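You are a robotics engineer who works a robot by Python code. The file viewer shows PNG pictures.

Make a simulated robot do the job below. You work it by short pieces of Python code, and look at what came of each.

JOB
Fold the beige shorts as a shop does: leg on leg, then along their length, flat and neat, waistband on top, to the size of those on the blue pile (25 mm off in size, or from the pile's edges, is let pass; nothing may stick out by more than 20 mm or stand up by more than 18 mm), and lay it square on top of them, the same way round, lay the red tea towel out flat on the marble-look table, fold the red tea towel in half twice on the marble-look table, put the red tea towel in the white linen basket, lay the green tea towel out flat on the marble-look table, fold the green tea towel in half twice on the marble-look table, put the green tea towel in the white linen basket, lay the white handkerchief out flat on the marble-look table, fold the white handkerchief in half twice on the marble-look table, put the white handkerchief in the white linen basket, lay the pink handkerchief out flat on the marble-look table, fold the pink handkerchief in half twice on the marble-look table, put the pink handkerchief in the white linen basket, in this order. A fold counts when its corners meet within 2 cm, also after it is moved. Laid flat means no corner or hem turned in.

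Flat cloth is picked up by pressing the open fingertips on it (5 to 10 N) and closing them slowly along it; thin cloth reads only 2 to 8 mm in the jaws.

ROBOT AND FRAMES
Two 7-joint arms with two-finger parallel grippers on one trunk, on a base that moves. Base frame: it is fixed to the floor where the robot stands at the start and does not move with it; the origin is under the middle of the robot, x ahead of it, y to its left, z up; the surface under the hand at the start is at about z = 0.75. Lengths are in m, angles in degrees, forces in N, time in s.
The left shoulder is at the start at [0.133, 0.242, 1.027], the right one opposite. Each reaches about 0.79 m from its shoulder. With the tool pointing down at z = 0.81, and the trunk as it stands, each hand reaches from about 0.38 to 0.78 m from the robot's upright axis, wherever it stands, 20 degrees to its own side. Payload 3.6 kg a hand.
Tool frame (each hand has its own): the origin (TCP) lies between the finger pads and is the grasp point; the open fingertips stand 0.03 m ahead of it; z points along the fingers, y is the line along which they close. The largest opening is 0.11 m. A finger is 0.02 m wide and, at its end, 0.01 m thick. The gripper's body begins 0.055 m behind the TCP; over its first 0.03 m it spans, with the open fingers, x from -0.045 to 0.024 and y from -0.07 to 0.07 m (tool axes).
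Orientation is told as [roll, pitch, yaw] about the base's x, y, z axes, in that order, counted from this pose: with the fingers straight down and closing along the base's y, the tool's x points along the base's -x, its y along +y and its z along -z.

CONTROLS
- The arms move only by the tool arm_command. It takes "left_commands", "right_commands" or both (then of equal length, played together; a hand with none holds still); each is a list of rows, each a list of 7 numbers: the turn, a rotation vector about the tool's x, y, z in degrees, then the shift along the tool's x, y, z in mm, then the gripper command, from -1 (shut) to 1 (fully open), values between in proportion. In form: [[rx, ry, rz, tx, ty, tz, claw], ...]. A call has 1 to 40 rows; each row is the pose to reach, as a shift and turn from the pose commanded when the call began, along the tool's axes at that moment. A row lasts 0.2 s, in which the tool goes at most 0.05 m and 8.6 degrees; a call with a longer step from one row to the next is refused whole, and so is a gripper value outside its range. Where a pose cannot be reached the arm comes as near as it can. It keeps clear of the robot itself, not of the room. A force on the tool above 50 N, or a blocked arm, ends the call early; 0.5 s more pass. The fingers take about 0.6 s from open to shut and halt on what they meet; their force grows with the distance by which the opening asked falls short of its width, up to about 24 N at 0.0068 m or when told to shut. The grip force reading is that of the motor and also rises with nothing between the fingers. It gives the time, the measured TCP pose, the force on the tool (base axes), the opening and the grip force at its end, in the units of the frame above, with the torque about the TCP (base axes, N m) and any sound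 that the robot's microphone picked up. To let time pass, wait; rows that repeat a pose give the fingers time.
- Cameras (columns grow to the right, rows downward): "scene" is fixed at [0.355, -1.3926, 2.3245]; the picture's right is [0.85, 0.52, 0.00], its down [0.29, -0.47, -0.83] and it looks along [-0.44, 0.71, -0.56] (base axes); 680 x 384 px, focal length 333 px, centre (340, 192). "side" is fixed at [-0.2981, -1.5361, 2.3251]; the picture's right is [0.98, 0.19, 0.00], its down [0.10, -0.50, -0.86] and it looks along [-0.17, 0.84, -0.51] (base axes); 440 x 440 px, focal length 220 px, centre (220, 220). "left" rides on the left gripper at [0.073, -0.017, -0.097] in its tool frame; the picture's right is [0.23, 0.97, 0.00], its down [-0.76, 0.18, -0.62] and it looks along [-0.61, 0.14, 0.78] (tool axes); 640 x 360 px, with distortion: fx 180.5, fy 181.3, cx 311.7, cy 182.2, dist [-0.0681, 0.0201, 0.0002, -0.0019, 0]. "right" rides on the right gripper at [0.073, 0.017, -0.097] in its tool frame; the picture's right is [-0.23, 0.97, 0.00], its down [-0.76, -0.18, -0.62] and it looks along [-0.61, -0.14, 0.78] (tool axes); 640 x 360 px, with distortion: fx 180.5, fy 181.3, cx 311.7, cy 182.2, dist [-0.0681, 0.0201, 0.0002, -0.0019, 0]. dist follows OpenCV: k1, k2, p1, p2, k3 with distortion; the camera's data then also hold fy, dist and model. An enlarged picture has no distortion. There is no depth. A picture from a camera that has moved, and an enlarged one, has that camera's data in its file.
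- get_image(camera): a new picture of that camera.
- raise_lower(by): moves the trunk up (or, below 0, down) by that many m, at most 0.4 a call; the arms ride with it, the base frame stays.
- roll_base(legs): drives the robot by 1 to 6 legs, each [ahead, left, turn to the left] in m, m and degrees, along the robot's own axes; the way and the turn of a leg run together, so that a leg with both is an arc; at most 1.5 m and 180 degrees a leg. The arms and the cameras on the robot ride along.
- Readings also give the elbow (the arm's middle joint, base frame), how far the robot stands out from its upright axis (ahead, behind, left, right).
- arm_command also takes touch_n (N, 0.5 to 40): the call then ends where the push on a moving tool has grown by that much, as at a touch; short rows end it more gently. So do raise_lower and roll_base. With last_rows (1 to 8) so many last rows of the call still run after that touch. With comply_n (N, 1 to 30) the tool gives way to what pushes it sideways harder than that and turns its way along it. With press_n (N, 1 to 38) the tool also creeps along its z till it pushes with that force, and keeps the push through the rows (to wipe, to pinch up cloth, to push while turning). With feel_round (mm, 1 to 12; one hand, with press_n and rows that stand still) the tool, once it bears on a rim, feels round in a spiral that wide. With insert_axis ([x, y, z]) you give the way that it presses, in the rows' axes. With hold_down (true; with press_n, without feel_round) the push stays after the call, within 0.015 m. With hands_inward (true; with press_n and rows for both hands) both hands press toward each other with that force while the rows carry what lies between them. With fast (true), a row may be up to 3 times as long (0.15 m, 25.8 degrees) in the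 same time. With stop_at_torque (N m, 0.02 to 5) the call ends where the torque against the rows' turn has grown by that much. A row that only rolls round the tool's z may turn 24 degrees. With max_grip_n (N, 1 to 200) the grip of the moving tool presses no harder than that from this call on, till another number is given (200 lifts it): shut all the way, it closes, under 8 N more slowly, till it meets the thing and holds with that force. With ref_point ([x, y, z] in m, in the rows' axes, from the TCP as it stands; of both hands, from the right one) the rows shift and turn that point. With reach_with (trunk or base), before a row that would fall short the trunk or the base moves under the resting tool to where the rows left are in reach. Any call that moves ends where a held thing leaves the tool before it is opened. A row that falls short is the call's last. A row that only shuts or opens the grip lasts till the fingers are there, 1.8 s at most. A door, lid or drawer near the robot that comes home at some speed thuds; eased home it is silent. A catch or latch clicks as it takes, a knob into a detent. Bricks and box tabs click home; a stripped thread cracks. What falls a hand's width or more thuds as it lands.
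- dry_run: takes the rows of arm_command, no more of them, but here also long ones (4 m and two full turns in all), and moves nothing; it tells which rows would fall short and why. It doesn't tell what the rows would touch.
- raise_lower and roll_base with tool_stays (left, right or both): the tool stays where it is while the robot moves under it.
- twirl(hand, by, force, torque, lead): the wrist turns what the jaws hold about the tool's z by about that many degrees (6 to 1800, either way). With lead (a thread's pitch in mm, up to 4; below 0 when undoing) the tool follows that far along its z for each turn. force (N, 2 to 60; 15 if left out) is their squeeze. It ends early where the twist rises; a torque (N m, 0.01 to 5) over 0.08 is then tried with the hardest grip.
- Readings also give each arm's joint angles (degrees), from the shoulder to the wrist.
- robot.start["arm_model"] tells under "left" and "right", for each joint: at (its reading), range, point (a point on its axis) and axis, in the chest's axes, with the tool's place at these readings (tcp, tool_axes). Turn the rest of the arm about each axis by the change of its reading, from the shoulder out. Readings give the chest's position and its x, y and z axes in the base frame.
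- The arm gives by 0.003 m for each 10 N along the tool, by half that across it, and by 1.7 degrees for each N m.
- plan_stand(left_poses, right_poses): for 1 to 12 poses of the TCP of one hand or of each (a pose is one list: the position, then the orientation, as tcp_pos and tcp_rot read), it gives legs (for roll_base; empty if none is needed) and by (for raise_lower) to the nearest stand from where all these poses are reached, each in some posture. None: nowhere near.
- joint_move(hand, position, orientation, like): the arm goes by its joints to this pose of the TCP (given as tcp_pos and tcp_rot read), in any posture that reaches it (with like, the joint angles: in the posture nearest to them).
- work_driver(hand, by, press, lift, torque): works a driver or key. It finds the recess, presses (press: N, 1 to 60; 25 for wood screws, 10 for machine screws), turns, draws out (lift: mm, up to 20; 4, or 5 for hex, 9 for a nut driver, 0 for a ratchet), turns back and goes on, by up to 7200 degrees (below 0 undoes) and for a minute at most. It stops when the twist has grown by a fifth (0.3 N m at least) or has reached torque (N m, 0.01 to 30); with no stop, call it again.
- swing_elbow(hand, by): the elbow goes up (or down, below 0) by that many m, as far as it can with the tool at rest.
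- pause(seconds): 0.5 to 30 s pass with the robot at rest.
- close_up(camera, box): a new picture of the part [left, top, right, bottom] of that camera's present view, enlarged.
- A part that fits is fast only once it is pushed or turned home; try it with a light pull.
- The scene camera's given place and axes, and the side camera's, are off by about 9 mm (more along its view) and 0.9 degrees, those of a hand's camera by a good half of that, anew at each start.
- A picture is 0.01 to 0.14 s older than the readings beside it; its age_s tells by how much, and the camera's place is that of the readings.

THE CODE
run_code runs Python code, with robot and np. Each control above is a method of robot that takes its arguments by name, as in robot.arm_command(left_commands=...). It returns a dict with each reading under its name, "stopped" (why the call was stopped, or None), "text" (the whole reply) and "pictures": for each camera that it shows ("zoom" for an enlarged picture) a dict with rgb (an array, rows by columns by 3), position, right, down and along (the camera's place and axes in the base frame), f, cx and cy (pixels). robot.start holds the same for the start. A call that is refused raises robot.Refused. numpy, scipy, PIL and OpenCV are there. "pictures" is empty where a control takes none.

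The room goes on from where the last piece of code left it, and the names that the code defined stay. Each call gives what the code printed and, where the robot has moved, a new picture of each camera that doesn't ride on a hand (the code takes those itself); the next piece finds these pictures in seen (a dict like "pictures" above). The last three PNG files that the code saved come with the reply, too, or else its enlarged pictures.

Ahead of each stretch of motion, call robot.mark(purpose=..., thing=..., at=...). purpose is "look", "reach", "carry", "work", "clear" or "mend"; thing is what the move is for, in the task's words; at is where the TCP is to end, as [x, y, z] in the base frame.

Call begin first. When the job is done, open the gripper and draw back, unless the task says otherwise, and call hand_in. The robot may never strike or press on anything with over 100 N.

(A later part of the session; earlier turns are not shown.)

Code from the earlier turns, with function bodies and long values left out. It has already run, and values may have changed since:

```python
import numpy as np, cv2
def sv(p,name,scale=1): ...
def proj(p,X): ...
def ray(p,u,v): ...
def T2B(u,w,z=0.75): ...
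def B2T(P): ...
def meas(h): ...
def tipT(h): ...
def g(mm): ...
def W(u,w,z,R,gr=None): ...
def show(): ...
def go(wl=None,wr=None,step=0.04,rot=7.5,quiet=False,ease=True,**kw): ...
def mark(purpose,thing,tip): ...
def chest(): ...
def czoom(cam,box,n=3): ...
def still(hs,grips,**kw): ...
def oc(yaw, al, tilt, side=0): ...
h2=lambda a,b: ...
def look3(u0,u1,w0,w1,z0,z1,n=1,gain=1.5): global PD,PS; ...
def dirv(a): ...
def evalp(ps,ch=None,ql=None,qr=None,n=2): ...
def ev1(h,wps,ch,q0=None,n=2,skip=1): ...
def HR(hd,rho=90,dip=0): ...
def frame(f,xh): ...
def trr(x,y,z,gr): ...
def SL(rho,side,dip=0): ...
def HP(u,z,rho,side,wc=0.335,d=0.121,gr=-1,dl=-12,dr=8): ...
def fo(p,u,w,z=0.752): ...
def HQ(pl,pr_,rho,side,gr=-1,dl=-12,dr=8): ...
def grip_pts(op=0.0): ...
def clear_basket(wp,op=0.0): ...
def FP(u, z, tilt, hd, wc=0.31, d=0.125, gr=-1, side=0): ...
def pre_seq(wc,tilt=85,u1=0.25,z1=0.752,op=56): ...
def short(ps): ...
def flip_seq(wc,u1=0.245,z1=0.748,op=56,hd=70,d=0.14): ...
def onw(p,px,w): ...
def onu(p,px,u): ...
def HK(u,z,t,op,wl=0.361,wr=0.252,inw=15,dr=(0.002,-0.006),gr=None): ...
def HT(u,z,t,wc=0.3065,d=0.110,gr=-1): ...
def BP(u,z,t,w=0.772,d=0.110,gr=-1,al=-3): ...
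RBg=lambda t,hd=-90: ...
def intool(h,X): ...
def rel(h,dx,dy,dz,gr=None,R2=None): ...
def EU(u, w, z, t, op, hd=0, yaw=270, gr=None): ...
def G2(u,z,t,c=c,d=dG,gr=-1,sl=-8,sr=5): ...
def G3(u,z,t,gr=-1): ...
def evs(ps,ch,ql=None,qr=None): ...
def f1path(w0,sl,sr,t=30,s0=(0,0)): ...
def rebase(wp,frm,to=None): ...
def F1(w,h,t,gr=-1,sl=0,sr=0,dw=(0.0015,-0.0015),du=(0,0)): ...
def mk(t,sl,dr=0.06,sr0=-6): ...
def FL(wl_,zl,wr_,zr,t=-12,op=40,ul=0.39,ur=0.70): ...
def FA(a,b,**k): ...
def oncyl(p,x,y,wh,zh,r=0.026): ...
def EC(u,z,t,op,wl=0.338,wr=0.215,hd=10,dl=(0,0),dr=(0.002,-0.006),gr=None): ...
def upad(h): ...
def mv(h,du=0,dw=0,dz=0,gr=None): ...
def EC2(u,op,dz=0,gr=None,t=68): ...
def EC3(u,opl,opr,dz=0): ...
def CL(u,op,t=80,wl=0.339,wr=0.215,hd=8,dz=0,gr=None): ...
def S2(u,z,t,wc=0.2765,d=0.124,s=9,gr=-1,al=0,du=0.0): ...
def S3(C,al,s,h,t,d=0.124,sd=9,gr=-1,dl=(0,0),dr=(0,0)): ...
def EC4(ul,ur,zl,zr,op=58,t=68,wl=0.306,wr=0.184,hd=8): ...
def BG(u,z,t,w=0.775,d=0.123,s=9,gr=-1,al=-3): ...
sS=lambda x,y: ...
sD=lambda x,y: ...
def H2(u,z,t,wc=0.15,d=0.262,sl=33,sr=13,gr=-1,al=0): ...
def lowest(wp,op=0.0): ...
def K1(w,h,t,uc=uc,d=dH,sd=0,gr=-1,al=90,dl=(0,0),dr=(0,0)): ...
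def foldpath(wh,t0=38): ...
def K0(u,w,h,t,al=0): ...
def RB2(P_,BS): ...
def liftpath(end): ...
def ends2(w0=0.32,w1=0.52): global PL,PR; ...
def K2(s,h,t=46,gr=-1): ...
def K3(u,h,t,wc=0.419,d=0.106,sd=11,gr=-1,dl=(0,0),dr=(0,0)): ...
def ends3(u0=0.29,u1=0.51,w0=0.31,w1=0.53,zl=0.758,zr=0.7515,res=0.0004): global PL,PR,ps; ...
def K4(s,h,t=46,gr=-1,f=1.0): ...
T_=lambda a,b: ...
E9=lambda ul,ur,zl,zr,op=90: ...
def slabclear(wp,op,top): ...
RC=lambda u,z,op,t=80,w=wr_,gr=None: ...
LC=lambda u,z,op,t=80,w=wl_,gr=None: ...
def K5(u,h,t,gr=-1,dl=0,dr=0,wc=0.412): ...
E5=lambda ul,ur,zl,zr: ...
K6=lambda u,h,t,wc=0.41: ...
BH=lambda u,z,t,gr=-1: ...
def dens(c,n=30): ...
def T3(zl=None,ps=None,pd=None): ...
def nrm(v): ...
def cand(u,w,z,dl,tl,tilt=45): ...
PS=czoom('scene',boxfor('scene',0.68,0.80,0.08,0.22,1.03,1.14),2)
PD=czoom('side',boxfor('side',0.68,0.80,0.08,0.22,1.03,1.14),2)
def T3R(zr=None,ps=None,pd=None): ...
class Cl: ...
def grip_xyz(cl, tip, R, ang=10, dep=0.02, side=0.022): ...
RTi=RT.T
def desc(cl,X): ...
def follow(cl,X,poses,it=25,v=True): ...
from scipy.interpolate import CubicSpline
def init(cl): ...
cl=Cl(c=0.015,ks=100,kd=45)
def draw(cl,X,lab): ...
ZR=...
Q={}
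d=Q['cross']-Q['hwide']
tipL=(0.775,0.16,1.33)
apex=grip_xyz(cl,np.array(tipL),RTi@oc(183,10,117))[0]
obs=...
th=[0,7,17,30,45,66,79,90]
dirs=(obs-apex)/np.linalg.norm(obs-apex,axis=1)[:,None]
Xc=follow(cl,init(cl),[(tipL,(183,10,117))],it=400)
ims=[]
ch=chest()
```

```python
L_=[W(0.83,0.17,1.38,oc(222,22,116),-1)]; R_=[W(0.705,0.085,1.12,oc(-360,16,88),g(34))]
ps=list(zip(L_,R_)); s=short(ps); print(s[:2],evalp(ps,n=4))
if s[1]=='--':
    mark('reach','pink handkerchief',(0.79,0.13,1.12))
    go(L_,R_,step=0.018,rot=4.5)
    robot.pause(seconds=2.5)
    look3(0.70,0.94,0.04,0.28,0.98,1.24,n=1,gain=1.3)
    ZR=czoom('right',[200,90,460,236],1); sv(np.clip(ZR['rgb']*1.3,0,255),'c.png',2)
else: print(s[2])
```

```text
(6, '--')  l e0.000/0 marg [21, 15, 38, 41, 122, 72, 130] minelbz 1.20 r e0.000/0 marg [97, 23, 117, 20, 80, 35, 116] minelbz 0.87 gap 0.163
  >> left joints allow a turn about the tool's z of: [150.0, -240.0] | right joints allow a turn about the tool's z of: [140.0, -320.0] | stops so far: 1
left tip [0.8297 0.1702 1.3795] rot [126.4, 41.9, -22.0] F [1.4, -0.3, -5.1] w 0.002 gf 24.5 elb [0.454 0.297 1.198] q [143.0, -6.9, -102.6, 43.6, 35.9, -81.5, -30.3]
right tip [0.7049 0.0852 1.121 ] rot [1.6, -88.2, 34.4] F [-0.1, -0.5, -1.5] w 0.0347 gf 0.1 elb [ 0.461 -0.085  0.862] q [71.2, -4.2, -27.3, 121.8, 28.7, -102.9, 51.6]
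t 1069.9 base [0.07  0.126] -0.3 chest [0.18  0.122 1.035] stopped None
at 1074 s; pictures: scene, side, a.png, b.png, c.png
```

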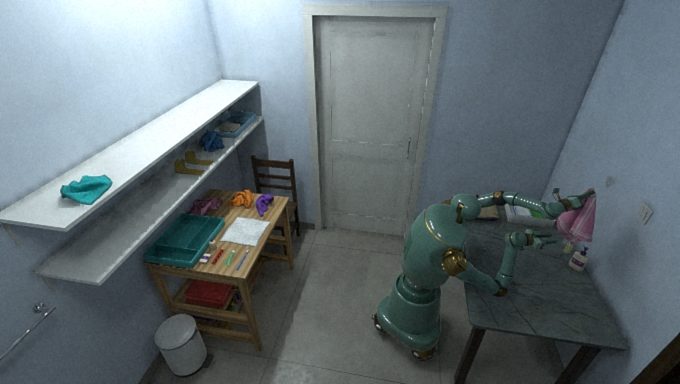

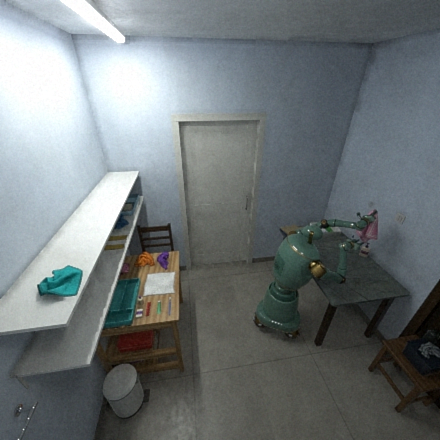

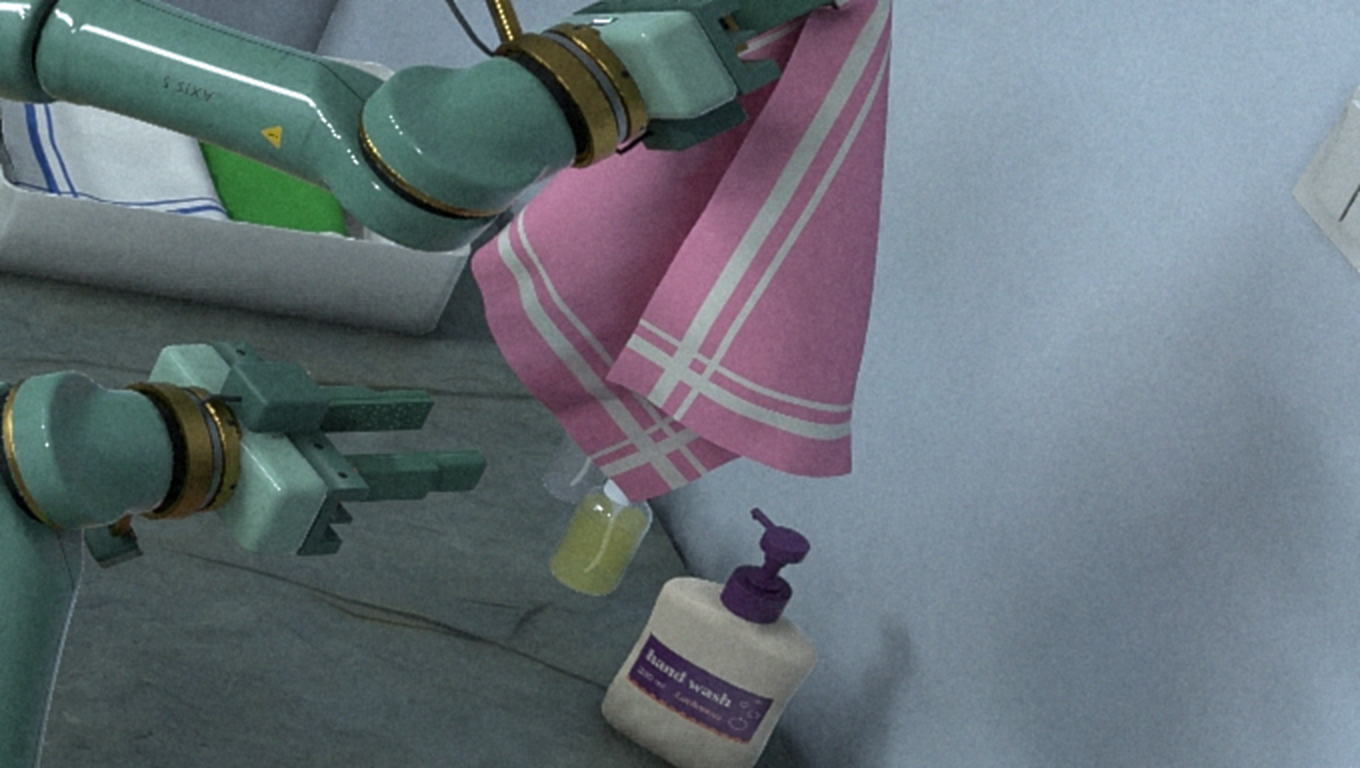

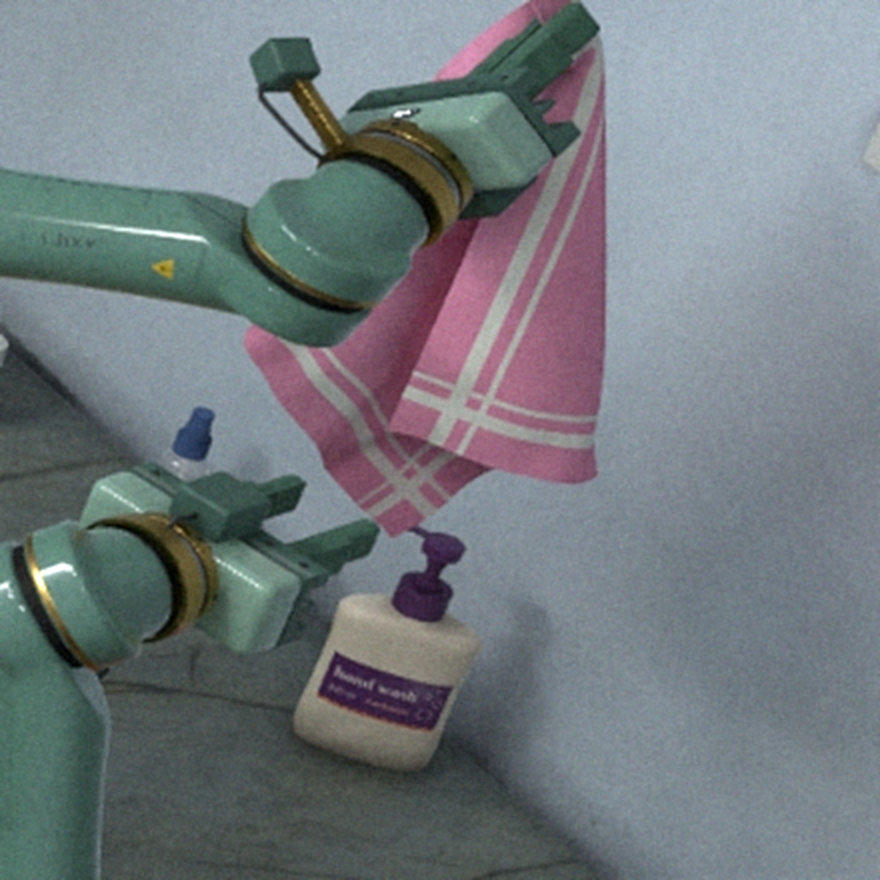

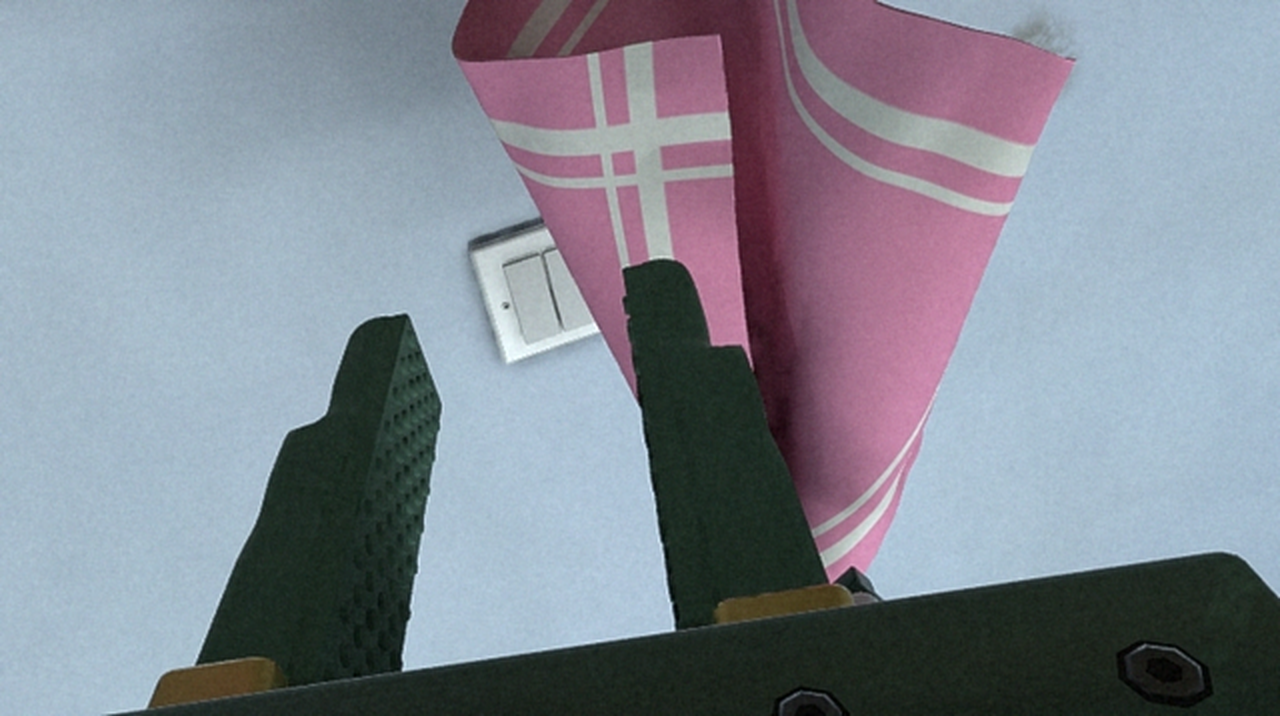

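```python
Q={}
for k,v in {'corner':((720,35),(607,379),(391,431)),'hwide':((730,125),(630,340),(406,393)),'hthin':((733,170),(640,320),(413,373)),'cross':((644,135),(679,367),(455,408)),'tcross':((610,183),(713,366),(484,399)),'bwide':((639,43),(655,401),(435,443)),'bthin':((593,54),(677,418),(459,456)),'P1':(None,(633,505),(390,537)),'lobe':((1076,60),(472,262),(245,343)),'fold1':((453,50),(850,471),(596,478))}.items():
    Q[k],e=T3R(*v); print(k,Q[k],e)
d=Q['cross']-Q['hwide']; print(np.degrees(np.arctan2(d[1],d[0])),d, Q['tcross']-Q['hthin'],Q['bthin']-Q['corner'])
print(np.round(B2T(ZR['position']),3),np.round(B2T(ray(ZR,*h2(780,100))),3))
p,R=meas('right'); tip=p+0.03*R[:,2]
print('pads',[np.round(2*proj(ZR,tip+R@np.array([x,y,0]))) for x in(0.01,-0.01) for y in(-0.0173,0.0173)],np.round(2*proj(PS,tip)),np.round(2*proj(PD,tip)))
```

```text
corner [0.8103 0.1647 1.1052] [4.5 1.8 3.3]
hwide [0.8125 0.1667 1.1306] [4.  1.4 2.8]
hthin [0.8124 0.1668 1.1442] [3.5 1.4 2.3]
cross [0.8292 0.1471 1.1315] [3.  1.3 2. ]
tcross [0.8354 0.1358 1.1443] [3.1 2.4 0.7]
bwide [0.8281 0.1494 1.1055] [3.1 1.1 2.2]
bthin [0.8339 0.1369 1.1054] [3.5 1.  2.5]
P1 [0.864  0.1824 1.0063] [0.6 0.6]
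lobe [0.7583 0.2315 1.1241] [3.9 3.  3.8]
fold1 [0.9024 0.108  1.1051] [2.5 2.7 4. ]
-49.56764777043572 [ 0.0167 -0.0196  0.0009] [ 2.3e-02 -3.1e-02  1.0e-04] [ 0.0236 -0.0278  0.0002]
[0.576 0.065 1.051] [0.853 0.437 0.285]
pads [array([431., 307.]), array([634., 264.]), array([464., 401.]), array([651., 365.])] [450. 427.] [323. 503.]
at 1074 s; pictures: none, as the robot has not moved
```

```python
def dens(P,n=30): P=np.array(P,float); return np.vstack([np.linspace(P[i],P[i+1],n) for i in range(len(P)-1)])
sc=dens([(655,455),(620,418),(585,380),(555,342),(532,310),(522,280),(505,245),(505,232)])
sd_=dens([(408,490),(385,462),(368,440),(355,418),(335,395),(312,370),(295,348)])
for z in [(792,20),(803,55),(830,90),(870,115),(920,135),(980,150),(1025,160)]:
    r=[T3R(z,tuple(p),None) for p in sc]; i=int(np.argmin([x[1].sum() for x in r])); r2=[T3R(z,None,tuple(p)) for p in sd_]; j=int(np.argmin([x[1].sum() for x in r2]))
    print(z,r[i],np.round(sc[i]),r2[j])
ZR2=czoom('right',[280,30,460,132],1); sv(np.clip(ZR2['rgb']*1.4,0,255),'c.png',2)
```

```text
(792, 20) (array([0.7936, 0.1816, 1.1052]), array([0.2, 0.2])) [562. 351.] (array([0.8001, 0.1852, 1.1069]), array([0.1, 0.1]))
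(803, 55) (array([0.7865, 0.1806, 1.1126]), array([0., 0.])) [553. 340.] (array([0.792 , 0.1834, 1.1141]), array([0.1, 0.1]))
(830, 90) (array([0.7787, 0.1833, 1.1206]), array([0., 0.])) [542. 323.] (array([0.7836, 0.1862, 1.1223]), array([0.1, 0.1]))
(870, 115) (array([0.7726, 0.1906, 1.1278]), array([0.1, 0.1])) [530. 303.] (array([0.777 , 0.1936, 1.1296]), array([0.1, 0.1]))
(920, 135) (array([0.769 , 0.2025, 1.1357]), array([0., 0.])) [520. 276.] (array([0.7723, 0.2049, 1.1371]), array([0., 0.]))
(980, 150) (array([0.7642, 0.2167, 1.1427]), array([0.1, 0.1])) [507. 249.] (array([0.7651, 0.209 , 1.1404]), array([6.7, 6.7]))
(1025, 160) (array([0.7632, 0.2271, 1.1476]), array([2.2, 2.2])) [505. 232.] (array([0.7591, 0.2105, 1.1421]), array([11.9, 11.9]))
at 1074 s; pictures: c.png
```

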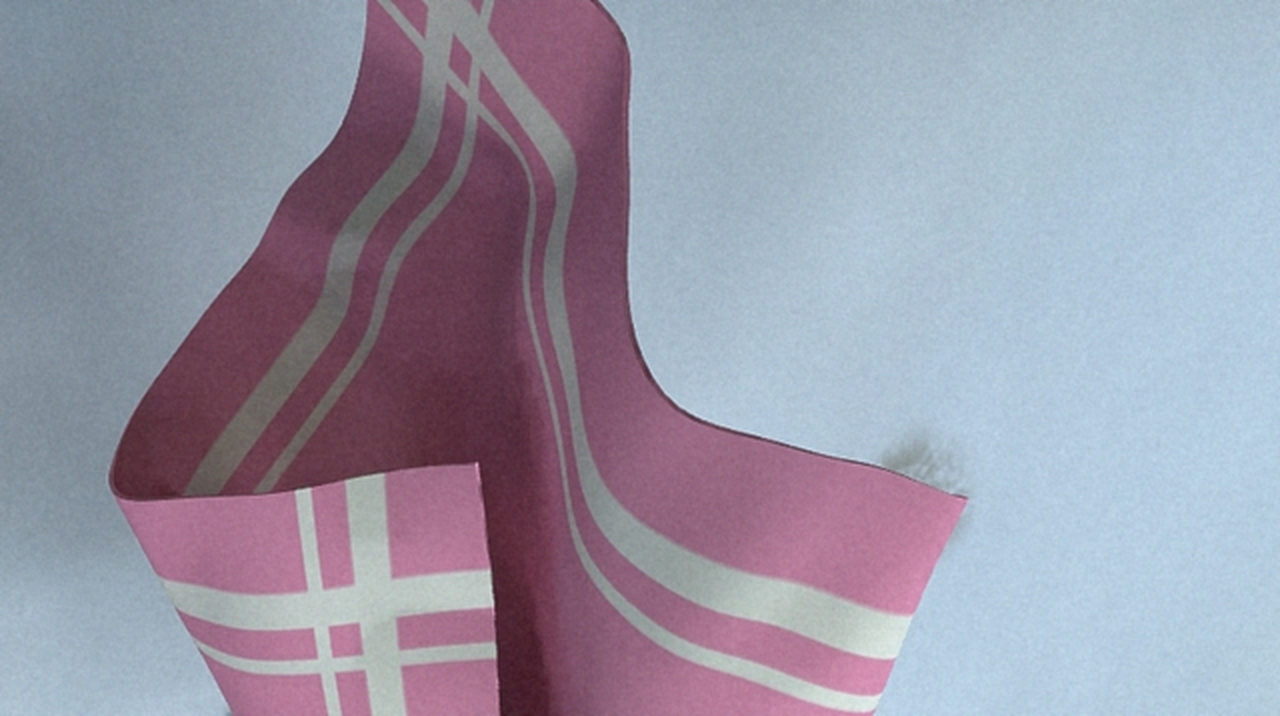

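```python
Xh,e=T3R((730+16,125-5),(630,340),(406,393)); 
o=np.asarray(ZR['position']); d=ray(ZR,*h2(746,120)); Xr=B2T(o+d*((T2B(*Xh)-o)@d)); print(Xh,e,np.round(Xr,4))
alr=10; op=46
tipg=Xr+np.r_[-(op/2-4)/1000*dirv(alr+90),-0.003]
pre=tipg-np.r_[0.012*dirv(alr),0]; print(np.round(pre,4))
R_=[W(*(pre-np.r_[0.035*dirv(alr+10),0.002]),oc(-360,alr+2,90),g(44)),W(*pre,oc(-360,alr,91),g(op))]
p,R=meas('left'); Lh=(p+0.03*R[:,2],R,-1); ps=[(Lh,r) for r in R_]; s=short(ps); print(s[:2],evalp(ps))
if s[1]=='--':
    mark('reach','pink handkerchief',tipg)
    go(None,R_,step=0.016,rot=4.5)
    look3(0.76,0.90,0.09,0.22,1.06,1.18,n=2,gain=1.3)
    ZR=czoom('right',[240,110,420,211],2); sv(np.clip(ZR['rgb']*1.5,0,255),'c.png',2)
```

```text
[0.8134 0.1696 1.1296] [6.5 2.5 4.4] [0.8102 0.1747 1.1321]
[0.8016 0.1539 1.1291]
(5, '--')  l e0.000/0 marg [27, 16, 44, 41, 128, 83, 142] minelbz 1.20 r e0.000/0 marg [87, 15, 110, 32, 143, 69, 113] minelbz 0.88 gap 0.137
  >> right joints allow a turn about the tool's z of: [130.0, -330.0] | stops so far: 1
left tip [0.8298 0.1704 1.3791] rot [126.4, 42.0, -21.9] F [1.3, -0.3, -5.2] w 0.002 gf 23.8 elb [0.454 0.298 1.198] q [142.9, -6.8, -102.7, 43.7, 35.9, -81.6, -30.3]
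right tip [0.8018 0.1531 1.1279] rot [177.6, -89.2, -147.6] F [-0.2, -0.5, -1.1] w 0.0468 gf 0.0 elb [ 0.483 -0.057  0.916] q [82.2, -8.7, -36.1, 90.9, 8.7, -80.5, 57.4]
t 1076.8 base [0.07  0.126] -0.3 chest [0.18  0.122 1.035] stopped None
at 1077 s; pictures: scene, side, a.png, b.png, c.png
```

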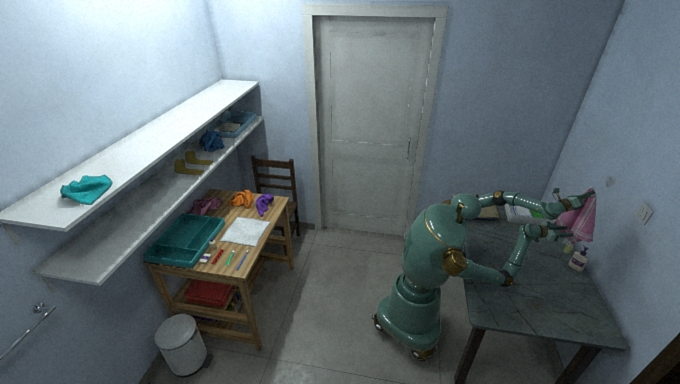

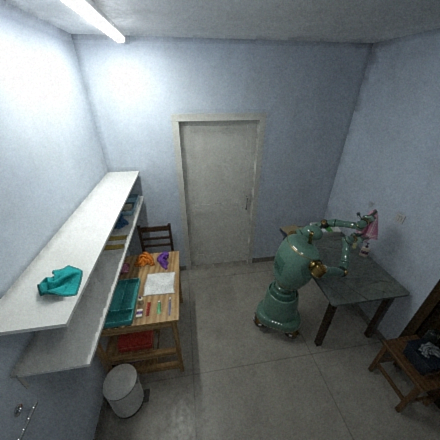

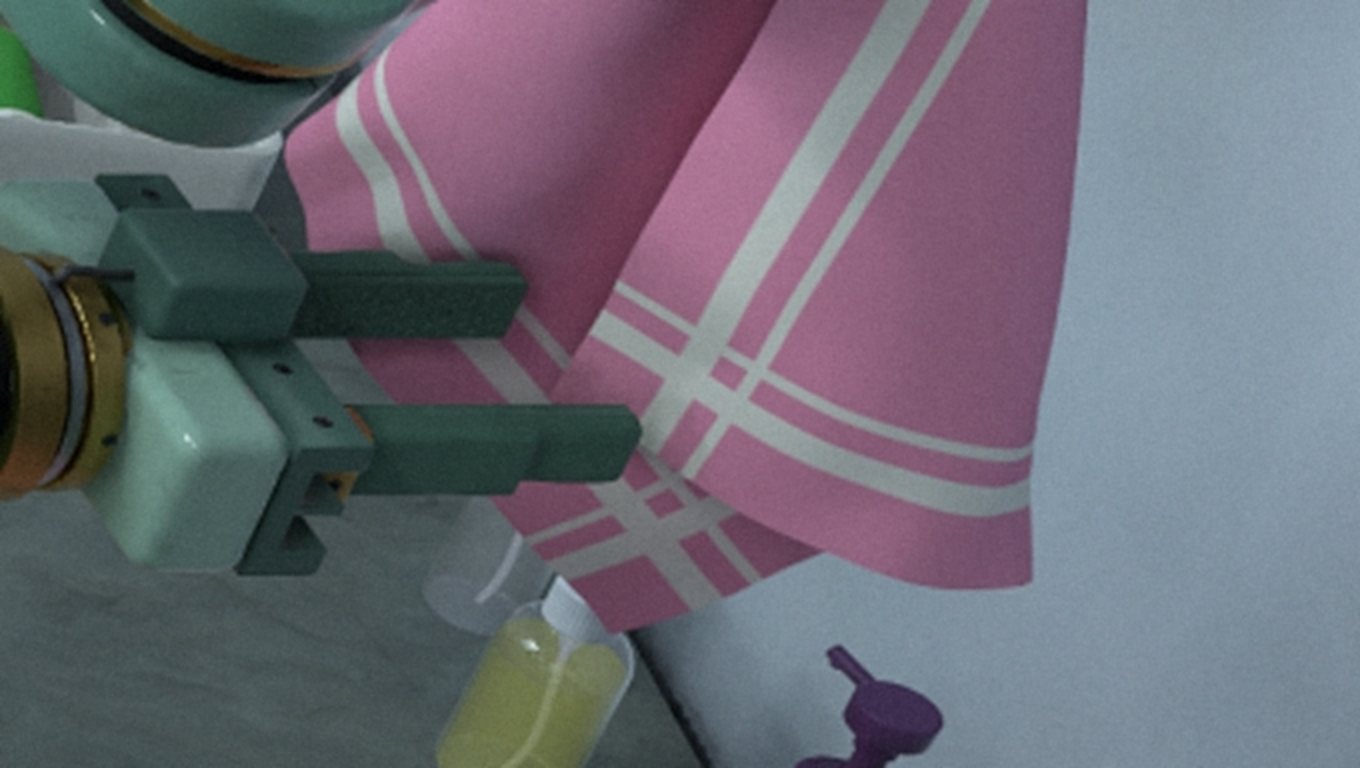

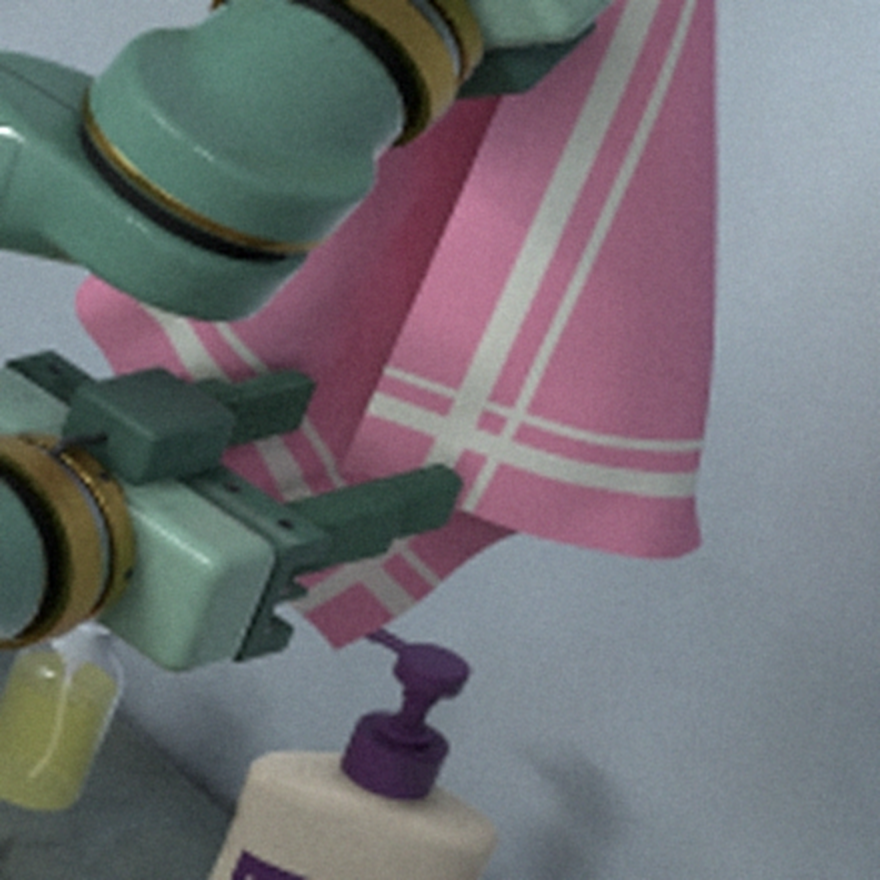

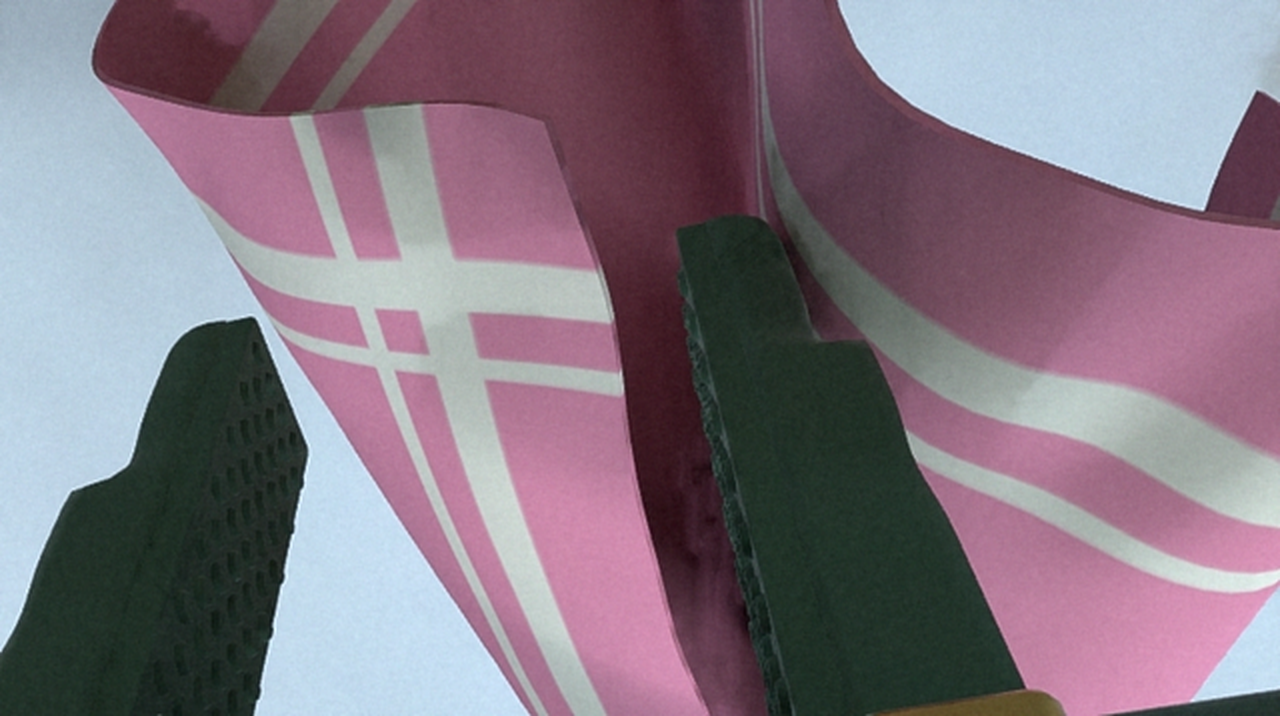

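```python
a,e=T3R((607,297),(600,322),(373,403)); b,e2=T3R((690,290),(513,310),(308,405)); c_,e3=T3R((440,285),(690,378),(460,436))
print(intool('right',a),e,intool('right',b),e2,intool('right',c_),e3)
t0_=tipT('right')
dep=intool('right',a)[2]-intool('right',b)[2]; print(dep)
```

```text
[-2.9  9.4 14. ] [3.5 1.2 2.5] [ 2.8 20.2 -0.3] [2.3 1.2 2.4] [ -2.4 -13.1  26.1] [3.8 1.1 3.2]
14.3
at 1077 s; pictures: none, as the robot has not moved
```

```python
R_=[rel('right',-2,-3,15,gr=g(46)),rel('right',-2.5,-6,27,gr=g(45),R2=oc(-360,6,91)),rel('right',-2.5,-16,32,gr=g(34),R2=oc(-360,-1,91)),rel('right',-2.5,-25,34,gr=g(25),R2=oc(-360,-7,91))]
ps=[(Lh,r) for r in R_]; s=short(ps); print(s[:2],evalp(ps))
if s[1]=='--':
    mark('reach','pink handkerchief',B2T(R_[-1][0]))
    go(None,R_,step=0.009,rot=3.5)
    look3(0.76,0.90,0.08,0.21,1.06,1.18,n=2,gain=1.3)
    ZR=czoom('right',[240,110,420,211],2); sv(np.clip(ZR['rgb']*1.5,0,255),'c.png',2)
else: print(s[2])
```

```text
(4, '--')  l e0.000/0 marg [27, 16, 44, 41, 128, 83, 142] minelbz 1.20 r e0.000/0 marg [75, 15, 98, 55, 155, 74, 91] minelbz 0.92 gap 0.132
  >> right joints allow a turn about the tool's z of: [110.0, -310.0] | stops so far: 1
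left tip [0.8298 0.1704 1.3792] rot [126.4, 42.0, -21.9] F [1.3, -0.4, -5.3] w 0.002 gf 23.6 elb [0.454 0.298 1.198] q [143.0, -6.8, -102.6, 43.6, 35.9, -81.6, -30.3]
right tip [0.8403 0.134  1.1312] rot [179.6, -88.9, -166.8] F [0.0, -0.6, -1.3] w 0.0238 gf 0.0 elb [ 0.486 -0.025  0.952] q [89.1, -14.7, -37.9, 72.6, -6.6, -85.1, 70.8]
t 1079.3 base [0.07  0.126] -0.3 chest [0.18  0.122 1.035] stopped None
at 1080 s; pictures: scene, side, a.png, b.png, c.png
```

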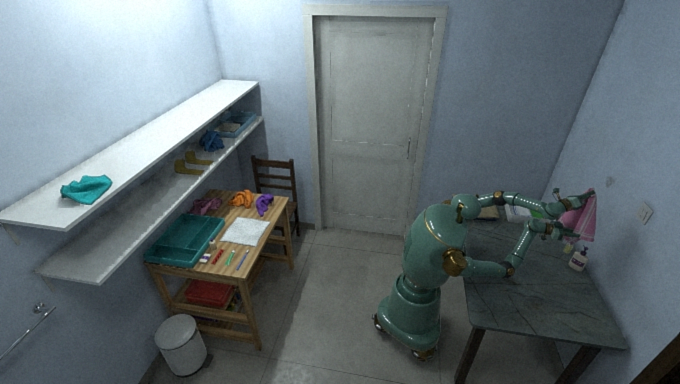

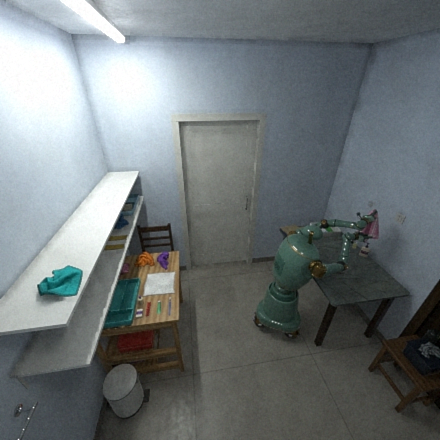

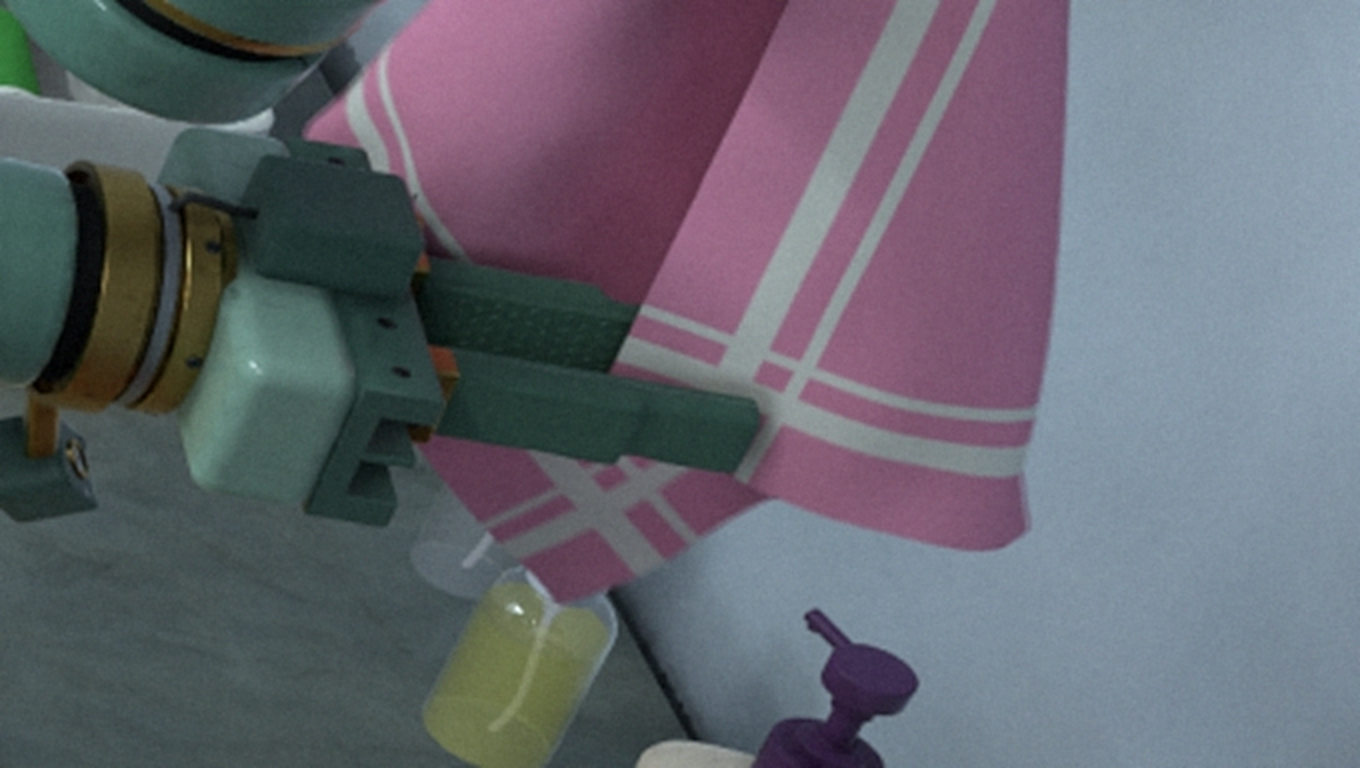

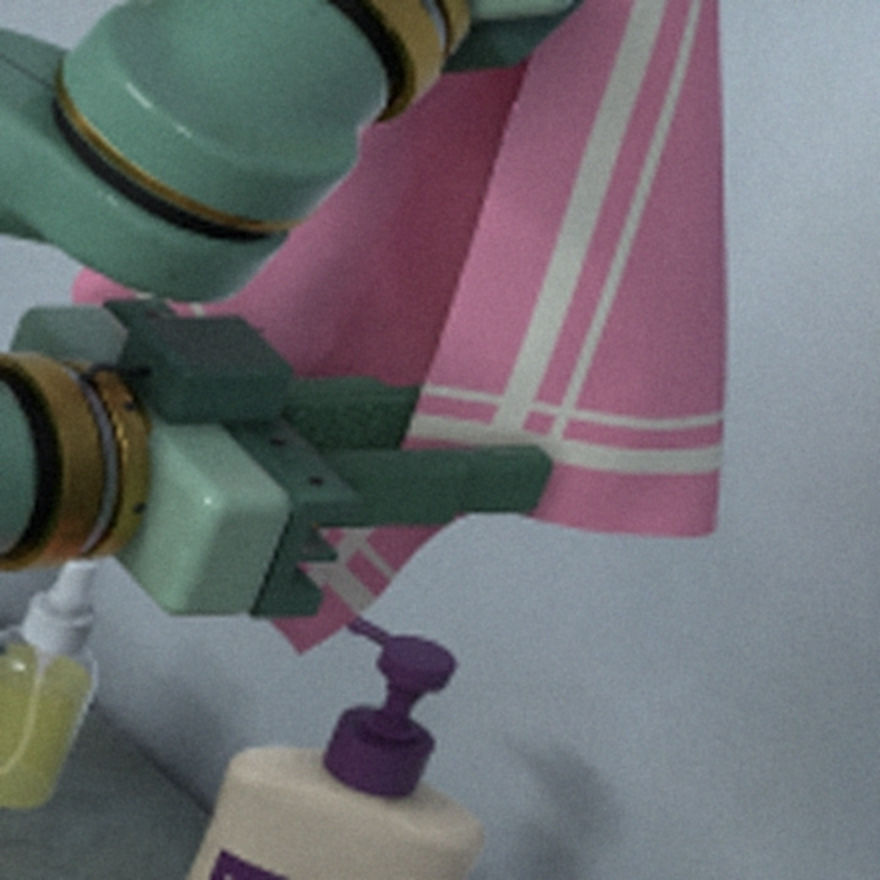

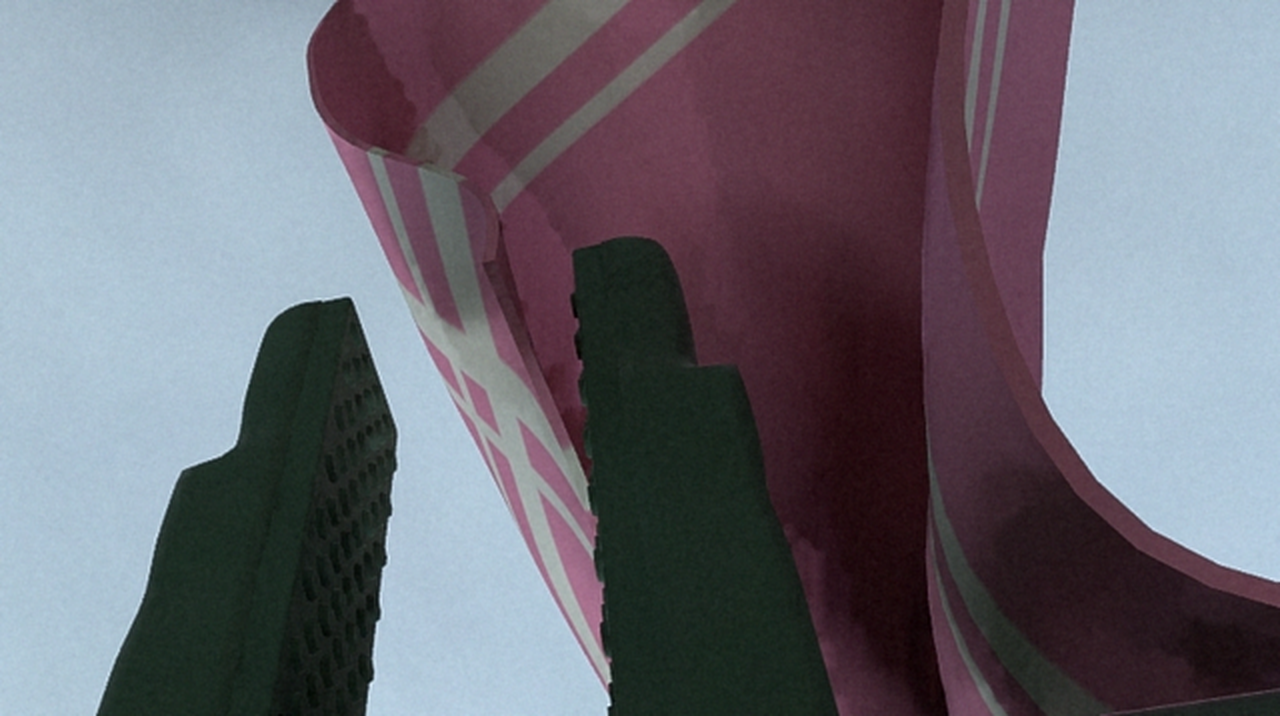

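```python
still(['right'],[g(19),g(14),-1]); show()
look3(0.76,0.90,0.08,0.21,1.06,1.18,n=2,gain=1.3)
ZR=czoom('right',[240,110,420,211],2); sv(np.clip(ZR['rgb']*1.5,0,255),'c.png',2)
print(np.linalg.norm(tipT('left')-tipT('right')))
```

```text
>> left_mean force: [1.32, -0.48, -5.3] | right_mean force: [0.0, -0.64, -1.35] | right joints allow a turn about the tool's z of: [110.0, -310.0] | stops so far: 1
left tip [0.8298 0.1705 1.3792] rot [126.4, 42.0, -21.9] F [1.2, -0.5, -5.2] w 0.002 gf 23.6 elb [0.454 0.298 1.198] q [143.0, -6.8, -102.6, 43.6, 35.9, -81.6, -30.3]
right tip [0.8397 0.1352 1.1315] rot [-179.8, -89.0, -167.3] F [0.2, -0.6, -1.2] w 0.002 gf 24.0 elb [ 0.486 -0.024  0.952] q [89.1, -14.8, -37.8, 72.5, -6.5, -85.2, 70.7]
t 1080.8 base [0.07  0.126] -0.3 chest [0.18  0.122 1.035] stopped None
0.2504025343460197
at 1081 s; pictures: scene, side, a.png, b.png, c.png
```

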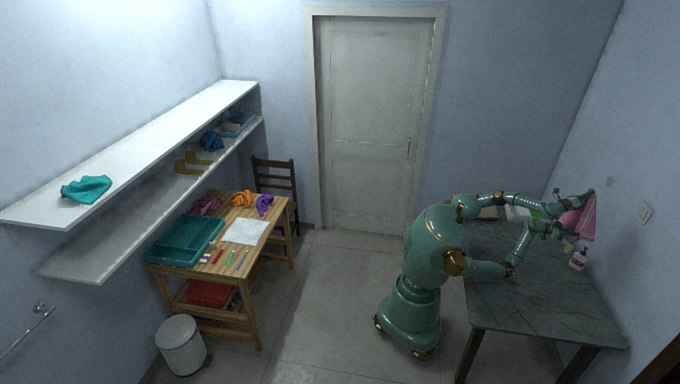

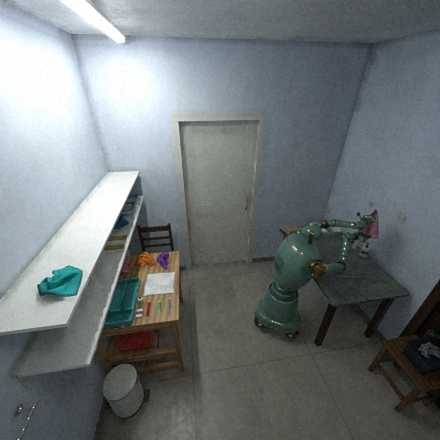

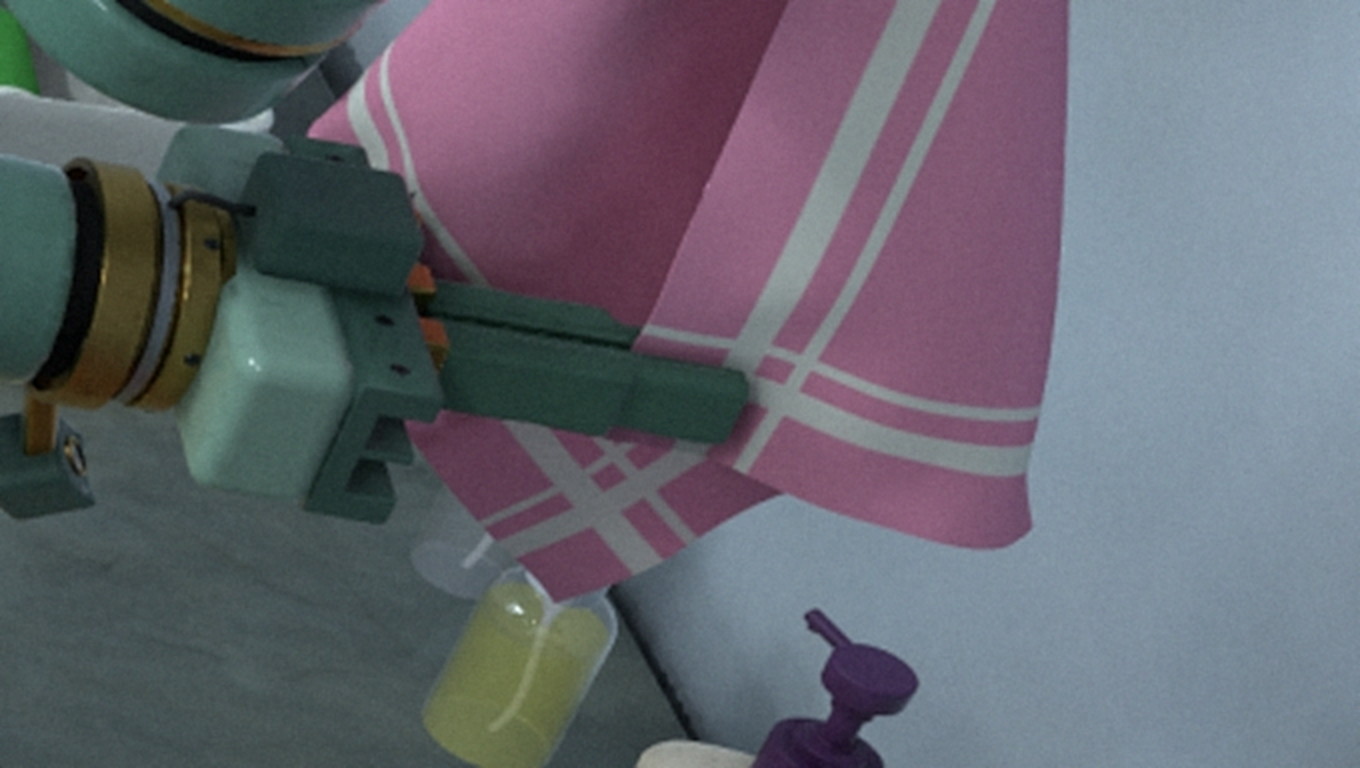

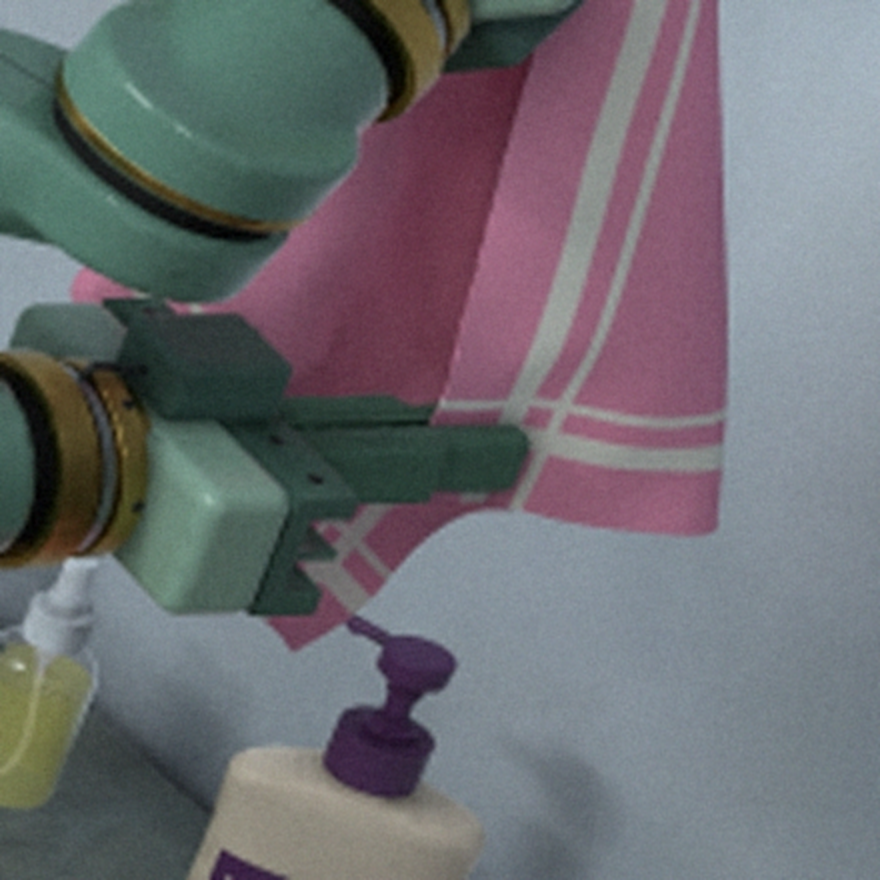

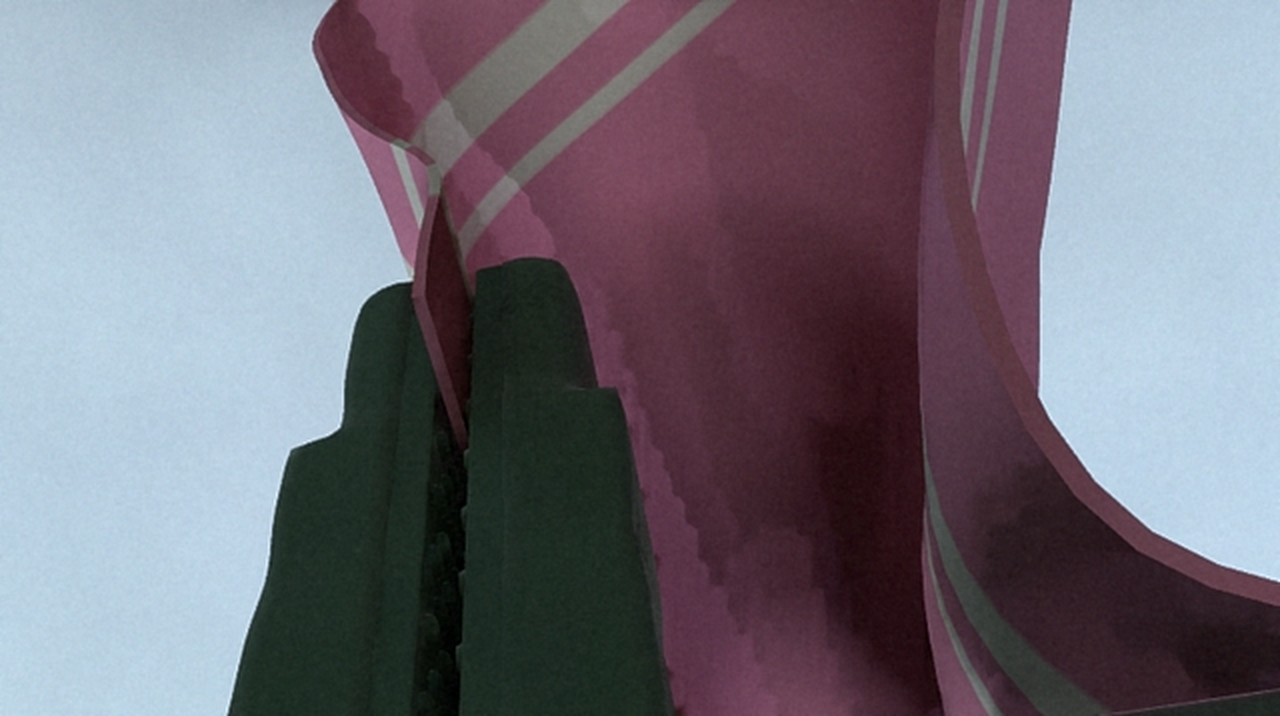

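```python
def SP(c,th,ol,orr,d=0.247):
    v=np.array([0,np.sin(np.radians(th)),np.cos(np.radians(th))])*d/2
    return (W(*(np.array(c)+v),oc(*ol),-1),W(*(np.array(c)-v),oc(*orr),-1))
HP=lambda u,z,t,wc=0.15,gr=-1:H2(u,z,t,wc=wc,d=0.249,sl=-4,sr=3,gr=gr)
ps=[SP((0.83,0.14,1.225),32,(226,14,100),(-332,-4,85)),SP((0.825,0.128,1.175),62,(246,6,80,3),(-300,0,73,2)),HP(0.82,1.12,63,0.12)]
s=short(ps); print(s[:2],evalp(ps,n=4))
LAY=[HP(*a) for a in ((0.59,1.095,65),(0.652,1.05,68),(0.64,1.017,68),(0.595,0.995,66),(0.535,0.958,64),(0.475,0.908,62),(0.42,0.85,62),(0.382,0.805,63),(0.36,0.781,64),(0.349,0.772,65))]
BL=(-0.242,0.15,0)
allp=ps+RB2(LAY,BL); print(evalp(allp))
```

```text
(14, '--')  l e0.000/0 marg [27, 20, 47, 49, 85, 70, 141] minelbz 1.14 r e0.000/0 marg [66, 14, 102, 53, 100, 56, 104] minelbz 0.96 gap 0.138
 l e0.000/0 marg [27, 24, 41, 20, 85, 51, 121] minelbz 0.94 r e0.000/0 marg [65, 15, 88, 19, 103, 53, 116] minelbz 0.80 gap 0.146
at 1081 s; pictures: scene, side
```

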